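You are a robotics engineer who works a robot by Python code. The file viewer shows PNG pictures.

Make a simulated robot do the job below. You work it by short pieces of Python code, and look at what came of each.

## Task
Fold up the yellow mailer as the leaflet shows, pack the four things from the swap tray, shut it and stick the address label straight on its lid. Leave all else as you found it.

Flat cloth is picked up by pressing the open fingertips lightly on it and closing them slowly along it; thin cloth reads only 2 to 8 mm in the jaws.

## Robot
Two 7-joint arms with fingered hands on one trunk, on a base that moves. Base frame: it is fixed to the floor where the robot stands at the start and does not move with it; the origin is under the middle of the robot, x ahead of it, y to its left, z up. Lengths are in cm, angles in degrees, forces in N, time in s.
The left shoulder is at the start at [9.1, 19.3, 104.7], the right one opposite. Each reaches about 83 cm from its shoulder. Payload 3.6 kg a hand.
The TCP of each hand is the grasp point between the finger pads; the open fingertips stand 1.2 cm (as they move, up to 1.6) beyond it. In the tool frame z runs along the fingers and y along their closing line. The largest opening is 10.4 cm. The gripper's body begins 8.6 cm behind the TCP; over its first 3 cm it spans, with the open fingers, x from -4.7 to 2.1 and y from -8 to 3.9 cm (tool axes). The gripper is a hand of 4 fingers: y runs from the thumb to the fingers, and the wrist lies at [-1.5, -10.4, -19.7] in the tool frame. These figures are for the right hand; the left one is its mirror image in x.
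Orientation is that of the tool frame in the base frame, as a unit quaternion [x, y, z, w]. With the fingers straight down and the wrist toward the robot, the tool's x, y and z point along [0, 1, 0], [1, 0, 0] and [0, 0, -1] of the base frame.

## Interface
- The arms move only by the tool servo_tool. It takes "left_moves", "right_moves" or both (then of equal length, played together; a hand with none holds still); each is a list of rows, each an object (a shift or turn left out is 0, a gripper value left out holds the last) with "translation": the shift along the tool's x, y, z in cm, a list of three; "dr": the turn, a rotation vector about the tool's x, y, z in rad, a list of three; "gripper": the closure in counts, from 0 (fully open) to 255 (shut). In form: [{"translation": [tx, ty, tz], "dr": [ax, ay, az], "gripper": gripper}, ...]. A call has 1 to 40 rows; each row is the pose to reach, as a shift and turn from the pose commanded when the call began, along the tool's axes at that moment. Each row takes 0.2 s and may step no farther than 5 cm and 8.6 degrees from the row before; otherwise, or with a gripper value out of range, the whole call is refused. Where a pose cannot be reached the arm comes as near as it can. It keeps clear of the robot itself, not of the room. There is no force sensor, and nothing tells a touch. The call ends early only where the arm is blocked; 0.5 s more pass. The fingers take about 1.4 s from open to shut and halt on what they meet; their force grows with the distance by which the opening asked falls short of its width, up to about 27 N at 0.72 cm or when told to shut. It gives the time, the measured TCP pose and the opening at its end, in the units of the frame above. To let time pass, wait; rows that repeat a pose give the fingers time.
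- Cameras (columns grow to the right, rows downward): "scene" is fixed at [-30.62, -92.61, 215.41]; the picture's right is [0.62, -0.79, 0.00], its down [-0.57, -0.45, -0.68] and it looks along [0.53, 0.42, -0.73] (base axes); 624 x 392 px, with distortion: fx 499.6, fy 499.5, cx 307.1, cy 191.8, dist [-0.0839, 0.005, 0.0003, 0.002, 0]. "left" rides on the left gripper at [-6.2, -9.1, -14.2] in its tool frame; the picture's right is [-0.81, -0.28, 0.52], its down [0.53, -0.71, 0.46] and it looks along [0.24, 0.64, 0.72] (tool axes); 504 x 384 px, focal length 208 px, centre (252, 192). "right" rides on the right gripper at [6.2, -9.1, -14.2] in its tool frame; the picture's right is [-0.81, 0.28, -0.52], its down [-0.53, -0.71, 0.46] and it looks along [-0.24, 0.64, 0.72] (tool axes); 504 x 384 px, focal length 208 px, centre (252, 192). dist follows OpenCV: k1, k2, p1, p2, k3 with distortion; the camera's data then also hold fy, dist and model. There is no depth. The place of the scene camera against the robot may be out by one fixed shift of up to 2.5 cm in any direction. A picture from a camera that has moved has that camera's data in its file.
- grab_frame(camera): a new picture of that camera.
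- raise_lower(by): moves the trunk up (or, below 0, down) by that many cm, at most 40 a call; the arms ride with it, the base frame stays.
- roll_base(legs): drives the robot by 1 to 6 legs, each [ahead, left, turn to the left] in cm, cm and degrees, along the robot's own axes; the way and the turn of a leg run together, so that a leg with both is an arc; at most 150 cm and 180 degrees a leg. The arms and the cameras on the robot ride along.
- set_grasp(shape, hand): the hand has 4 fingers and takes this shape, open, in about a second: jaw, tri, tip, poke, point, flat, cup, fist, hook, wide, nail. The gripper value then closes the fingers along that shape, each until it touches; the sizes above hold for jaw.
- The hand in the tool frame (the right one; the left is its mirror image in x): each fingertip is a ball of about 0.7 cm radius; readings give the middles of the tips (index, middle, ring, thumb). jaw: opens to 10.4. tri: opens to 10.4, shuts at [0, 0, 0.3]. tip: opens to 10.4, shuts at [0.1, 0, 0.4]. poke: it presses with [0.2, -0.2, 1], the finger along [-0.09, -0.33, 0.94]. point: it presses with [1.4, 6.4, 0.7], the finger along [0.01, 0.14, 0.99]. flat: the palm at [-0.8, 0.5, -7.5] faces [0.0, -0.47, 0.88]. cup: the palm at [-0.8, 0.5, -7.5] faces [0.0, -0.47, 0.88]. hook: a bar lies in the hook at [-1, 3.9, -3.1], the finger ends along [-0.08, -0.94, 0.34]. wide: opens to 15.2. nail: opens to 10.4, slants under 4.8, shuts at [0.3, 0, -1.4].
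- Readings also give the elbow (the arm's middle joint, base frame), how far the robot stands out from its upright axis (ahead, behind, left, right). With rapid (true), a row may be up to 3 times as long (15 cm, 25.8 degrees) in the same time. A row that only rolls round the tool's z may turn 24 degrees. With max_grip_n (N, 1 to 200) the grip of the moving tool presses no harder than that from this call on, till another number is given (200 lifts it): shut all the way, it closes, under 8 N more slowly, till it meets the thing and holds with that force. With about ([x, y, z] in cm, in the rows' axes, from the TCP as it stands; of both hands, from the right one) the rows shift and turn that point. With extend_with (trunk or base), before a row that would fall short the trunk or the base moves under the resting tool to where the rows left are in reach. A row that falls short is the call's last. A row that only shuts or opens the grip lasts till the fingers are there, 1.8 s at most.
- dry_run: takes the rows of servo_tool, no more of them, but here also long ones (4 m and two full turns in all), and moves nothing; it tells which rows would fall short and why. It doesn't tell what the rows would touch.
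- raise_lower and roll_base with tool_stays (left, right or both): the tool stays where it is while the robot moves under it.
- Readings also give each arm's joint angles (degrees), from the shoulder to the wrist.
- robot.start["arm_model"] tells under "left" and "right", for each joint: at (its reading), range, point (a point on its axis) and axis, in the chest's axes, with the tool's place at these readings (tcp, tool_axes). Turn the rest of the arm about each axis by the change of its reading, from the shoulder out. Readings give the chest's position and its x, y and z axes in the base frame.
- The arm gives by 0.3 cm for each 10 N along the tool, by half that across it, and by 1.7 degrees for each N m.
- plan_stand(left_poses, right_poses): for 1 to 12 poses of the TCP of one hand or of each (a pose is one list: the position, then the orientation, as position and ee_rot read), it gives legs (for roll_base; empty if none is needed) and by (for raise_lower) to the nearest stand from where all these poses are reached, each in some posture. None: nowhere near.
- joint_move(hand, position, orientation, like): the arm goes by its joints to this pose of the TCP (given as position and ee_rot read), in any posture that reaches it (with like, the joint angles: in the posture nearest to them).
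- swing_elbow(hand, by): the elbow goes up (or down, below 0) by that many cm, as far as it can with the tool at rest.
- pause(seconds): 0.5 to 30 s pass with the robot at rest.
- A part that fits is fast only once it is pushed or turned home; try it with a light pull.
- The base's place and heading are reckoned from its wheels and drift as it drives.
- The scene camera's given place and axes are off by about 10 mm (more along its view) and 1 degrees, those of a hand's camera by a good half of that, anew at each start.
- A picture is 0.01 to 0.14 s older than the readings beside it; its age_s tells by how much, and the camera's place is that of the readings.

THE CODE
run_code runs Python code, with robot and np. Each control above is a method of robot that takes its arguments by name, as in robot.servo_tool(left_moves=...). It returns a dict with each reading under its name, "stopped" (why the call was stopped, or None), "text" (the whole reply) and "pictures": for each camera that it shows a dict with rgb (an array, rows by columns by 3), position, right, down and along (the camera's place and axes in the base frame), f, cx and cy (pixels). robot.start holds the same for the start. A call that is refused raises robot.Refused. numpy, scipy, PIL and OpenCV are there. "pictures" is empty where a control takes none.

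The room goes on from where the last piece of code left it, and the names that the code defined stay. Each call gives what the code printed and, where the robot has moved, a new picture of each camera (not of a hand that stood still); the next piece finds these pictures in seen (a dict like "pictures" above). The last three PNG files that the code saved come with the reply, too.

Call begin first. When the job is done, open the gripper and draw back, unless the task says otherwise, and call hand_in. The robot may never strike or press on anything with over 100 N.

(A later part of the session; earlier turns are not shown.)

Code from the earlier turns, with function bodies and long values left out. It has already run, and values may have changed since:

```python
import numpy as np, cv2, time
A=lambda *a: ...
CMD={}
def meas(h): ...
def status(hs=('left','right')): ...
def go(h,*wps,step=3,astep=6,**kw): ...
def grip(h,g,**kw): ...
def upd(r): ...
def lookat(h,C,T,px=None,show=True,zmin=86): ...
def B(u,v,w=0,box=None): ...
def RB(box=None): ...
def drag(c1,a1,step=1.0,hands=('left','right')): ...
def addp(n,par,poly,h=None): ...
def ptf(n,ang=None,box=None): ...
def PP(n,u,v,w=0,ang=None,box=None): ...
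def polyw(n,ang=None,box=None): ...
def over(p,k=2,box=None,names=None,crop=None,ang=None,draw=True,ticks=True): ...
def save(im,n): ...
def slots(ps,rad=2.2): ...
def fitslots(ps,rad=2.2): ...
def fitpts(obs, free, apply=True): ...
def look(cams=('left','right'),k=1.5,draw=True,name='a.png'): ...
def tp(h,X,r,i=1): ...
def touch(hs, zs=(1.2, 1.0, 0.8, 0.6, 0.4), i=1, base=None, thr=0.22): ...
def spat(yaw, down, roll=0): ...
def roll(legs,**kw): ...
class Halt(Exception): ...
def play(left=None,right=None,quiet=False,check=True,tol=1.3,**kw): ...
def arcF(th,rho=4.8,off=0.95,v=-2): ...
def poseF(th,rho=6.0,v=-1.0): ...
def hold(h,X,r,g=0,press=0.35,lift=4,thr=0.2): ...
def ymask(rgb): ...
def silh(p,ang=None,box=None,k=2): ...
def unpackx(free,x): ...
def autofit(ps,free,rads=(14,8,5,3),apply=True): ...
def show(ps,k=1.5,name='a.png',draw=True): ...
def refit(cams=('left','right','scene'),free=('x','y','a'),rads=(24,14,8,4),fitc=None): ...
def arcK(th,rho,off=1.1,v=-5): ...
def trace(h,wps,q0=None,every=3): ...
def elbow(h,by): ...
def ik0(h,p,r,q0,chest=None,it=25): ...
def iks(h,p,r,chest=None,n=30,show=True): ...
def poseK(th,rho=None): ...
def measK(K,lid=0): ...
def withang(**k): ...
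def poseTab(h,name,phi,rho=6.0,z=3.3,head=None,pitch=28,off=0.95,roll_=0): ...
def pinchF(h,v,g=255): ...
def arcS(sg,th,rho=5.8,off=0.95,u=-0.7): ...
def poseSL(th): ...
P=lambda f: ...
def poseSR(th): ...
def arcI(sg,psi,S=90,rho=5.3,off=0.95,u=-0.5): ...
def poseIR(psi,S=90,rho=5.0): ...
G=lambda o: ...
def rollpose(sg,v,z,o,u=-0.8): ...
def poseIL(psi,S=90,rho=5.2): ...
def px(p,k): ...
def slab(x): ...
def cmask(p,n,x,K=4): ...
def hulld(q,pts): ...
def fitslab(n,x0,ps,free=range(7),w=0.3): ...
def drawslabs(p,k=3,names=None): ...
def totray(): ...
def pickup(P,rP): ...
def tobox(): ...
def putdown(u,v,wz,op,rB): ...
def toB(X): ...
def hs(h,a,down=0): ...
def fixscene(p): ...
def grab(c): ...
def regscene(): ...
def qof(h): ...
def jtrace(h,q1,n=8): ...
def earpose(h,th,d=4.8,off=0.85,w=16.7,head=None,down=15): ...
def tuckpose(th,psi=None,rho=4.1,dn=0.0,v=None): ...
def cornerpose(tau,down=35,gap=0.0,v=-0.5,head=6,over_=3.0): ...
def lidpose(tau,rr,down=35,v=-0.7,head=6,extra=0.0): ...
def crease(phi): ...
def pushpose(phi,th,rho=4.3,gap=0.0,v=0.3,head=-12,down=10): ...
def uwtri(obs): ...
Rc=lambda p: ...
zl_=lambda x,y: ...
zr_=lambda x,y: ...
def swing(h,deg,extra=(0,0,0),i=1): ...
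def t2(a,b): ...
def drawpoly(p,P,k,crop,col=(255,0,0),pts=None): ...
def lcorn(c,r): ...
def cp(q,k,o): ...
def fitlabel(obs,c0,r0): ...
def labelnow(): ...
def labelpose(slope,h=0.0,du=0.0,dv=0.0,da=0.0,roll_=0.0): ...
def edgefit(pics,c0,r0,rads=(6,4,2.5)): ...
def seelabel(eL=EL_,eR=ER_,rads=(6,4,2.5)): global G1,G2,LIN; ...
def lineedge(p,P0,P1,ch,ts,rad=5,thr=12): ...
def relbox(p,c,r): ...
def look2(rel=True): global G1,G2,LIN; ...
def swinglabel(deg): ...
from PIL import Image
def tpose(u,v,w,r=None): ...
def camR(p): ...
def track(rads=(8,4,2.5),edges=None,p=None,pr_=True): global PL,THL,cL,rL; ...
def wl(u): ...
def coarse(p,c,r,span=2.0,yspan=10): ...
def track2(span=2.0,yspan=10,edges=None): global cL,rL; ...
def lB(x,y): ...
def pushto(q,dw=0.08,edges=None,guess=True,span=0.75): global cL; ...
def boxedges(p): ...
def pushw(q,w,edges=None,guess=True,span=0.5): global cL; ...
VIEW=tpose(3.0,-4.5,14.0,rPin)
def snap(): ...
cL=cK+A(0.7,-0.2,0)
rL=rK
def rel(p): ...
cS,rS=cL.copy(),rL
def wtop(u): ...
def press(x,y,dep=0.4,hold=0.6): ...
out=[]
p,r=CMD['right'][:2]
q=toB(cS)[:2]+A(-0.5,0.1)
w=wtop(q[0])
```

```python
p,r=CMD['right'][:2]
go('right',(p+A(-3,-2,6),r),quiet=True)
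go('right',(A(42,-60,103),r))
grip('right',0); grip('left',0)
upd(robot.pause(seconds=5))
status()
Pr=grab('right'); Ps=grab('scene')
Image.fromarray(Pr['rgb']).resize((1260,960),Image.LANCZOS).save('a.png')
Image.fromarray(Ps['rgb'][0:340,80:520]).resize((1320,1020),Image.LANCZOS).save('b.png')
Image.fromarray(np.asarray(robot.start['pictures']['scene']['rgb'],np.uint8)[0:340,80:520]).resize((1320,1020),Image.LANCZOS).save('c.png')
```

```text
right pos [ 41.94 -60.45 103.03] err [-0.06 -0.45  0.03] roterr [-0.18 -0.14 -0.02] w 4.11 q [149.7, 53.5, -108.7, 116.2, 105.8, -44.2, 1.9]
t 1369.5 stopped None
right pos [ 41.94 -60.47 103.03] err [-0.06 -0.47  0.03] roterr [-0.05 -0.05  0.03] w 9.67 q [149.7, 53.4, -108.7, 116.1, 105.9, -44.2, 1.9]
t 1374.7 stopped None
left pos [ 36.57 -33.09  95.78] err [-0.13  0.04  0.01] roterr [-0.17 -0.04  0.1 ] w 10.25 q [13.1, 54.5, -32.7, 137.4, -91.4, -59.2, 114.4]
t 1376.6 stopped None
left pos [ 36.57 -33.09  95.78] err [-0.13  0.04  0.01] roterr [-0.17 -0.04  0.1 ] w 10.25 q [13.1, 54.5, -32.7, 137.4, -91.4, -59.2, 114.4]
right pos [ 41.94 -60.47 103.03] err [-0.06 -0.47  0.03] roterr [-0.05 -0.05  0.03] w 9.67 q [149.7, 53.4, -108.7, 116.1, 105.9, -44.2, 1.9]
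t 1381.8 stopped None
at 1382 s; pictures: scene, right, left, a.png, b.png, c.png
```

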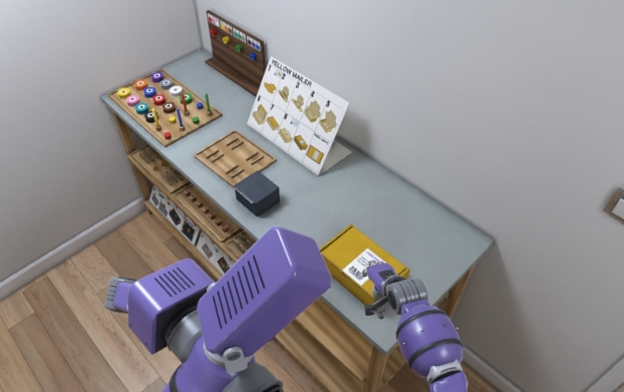

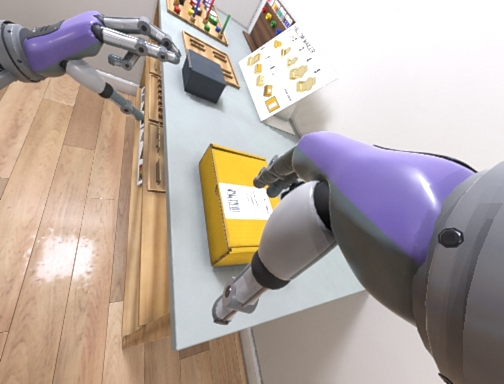

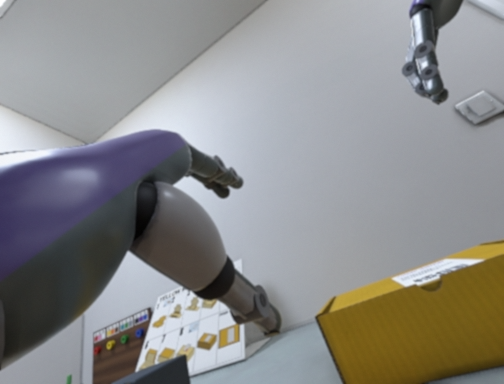

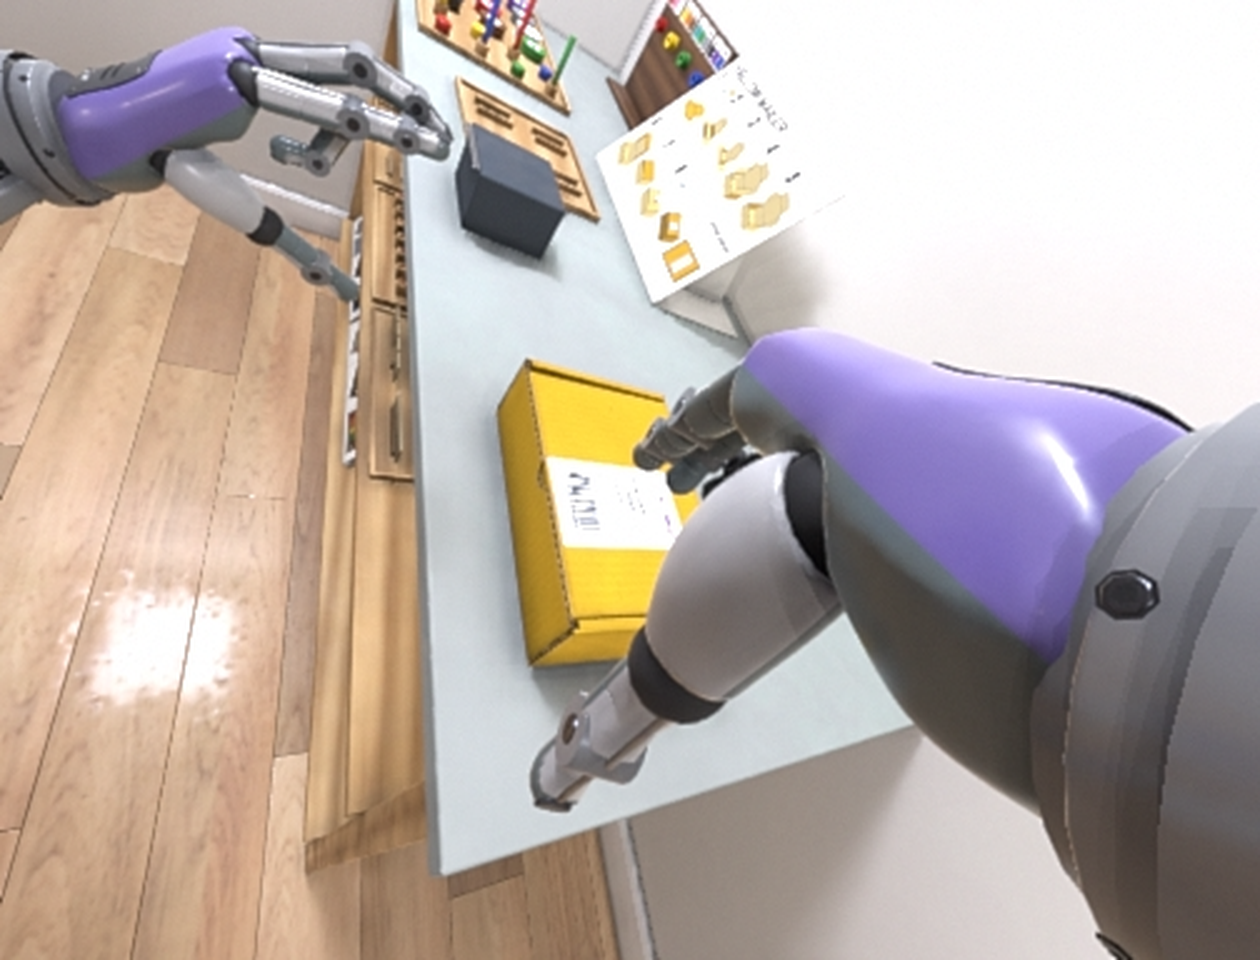

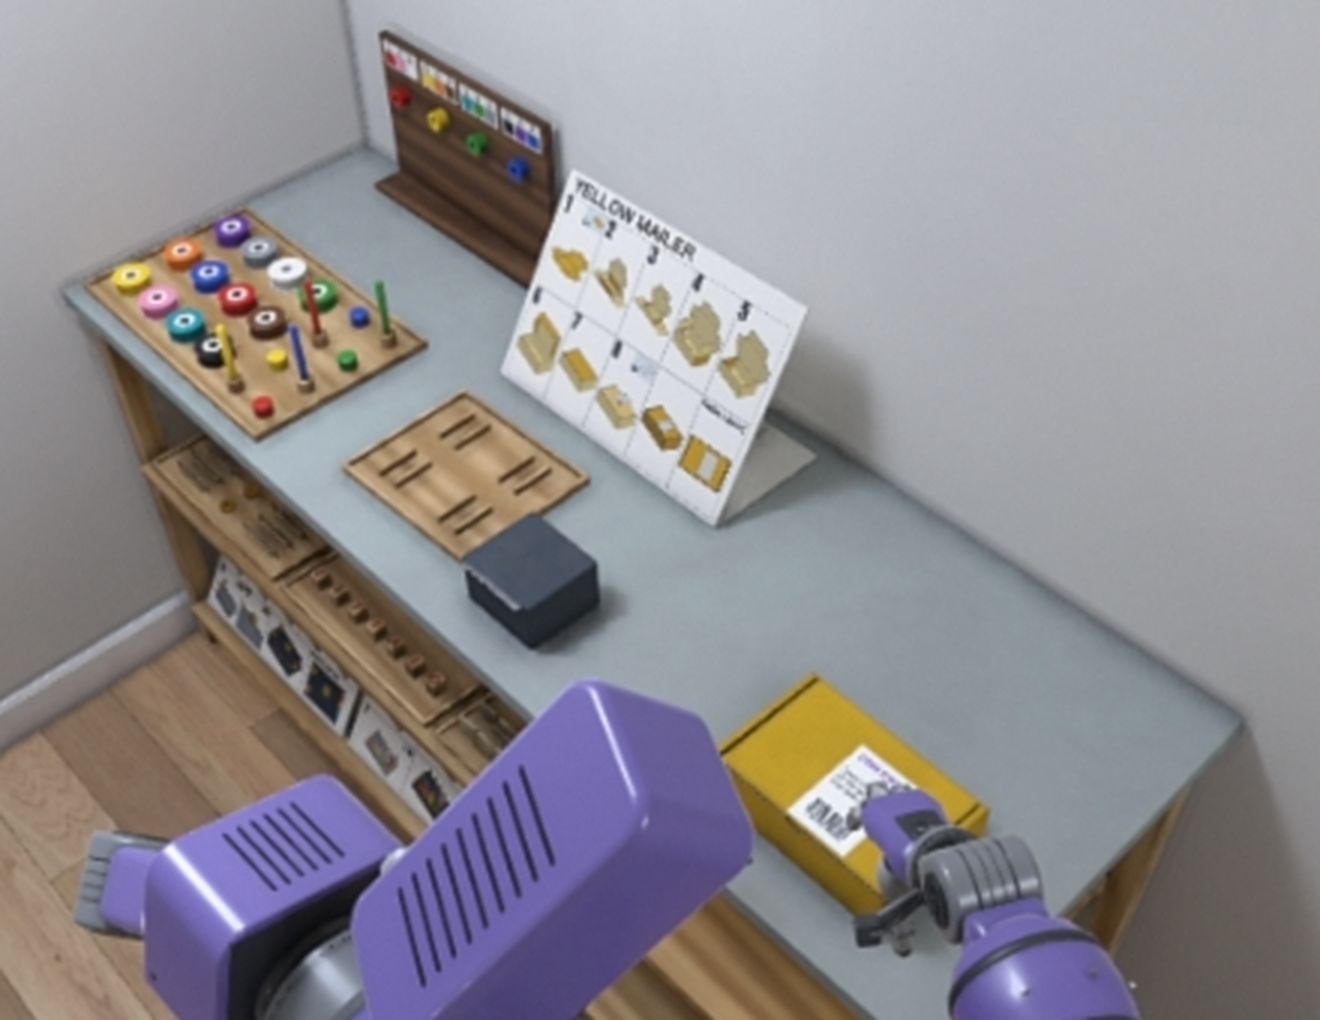

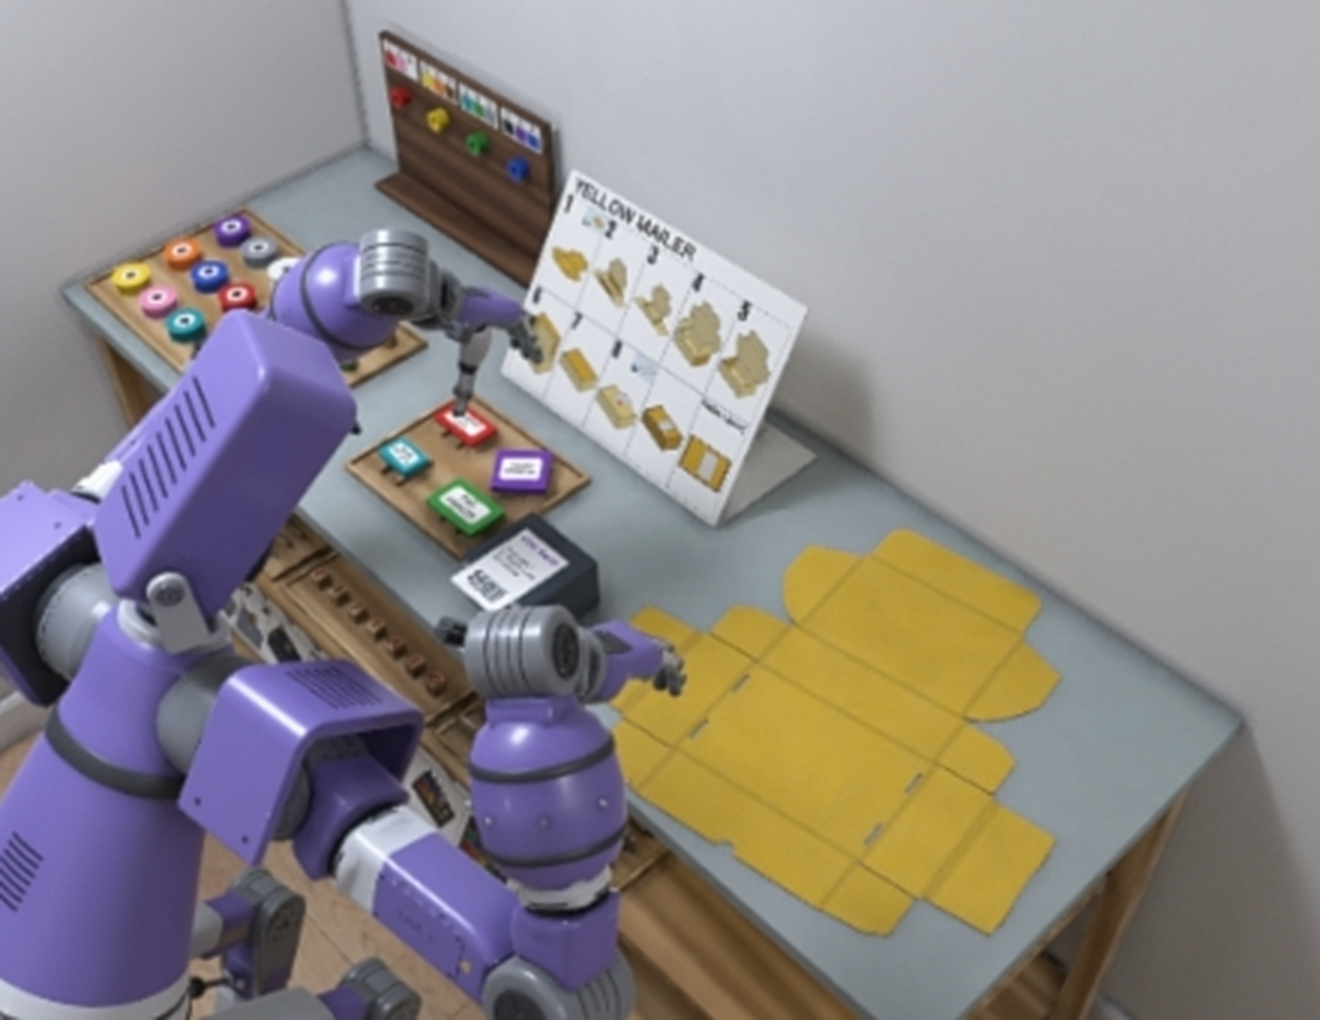

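Request:
hand_in()

```text
Handed in.
```

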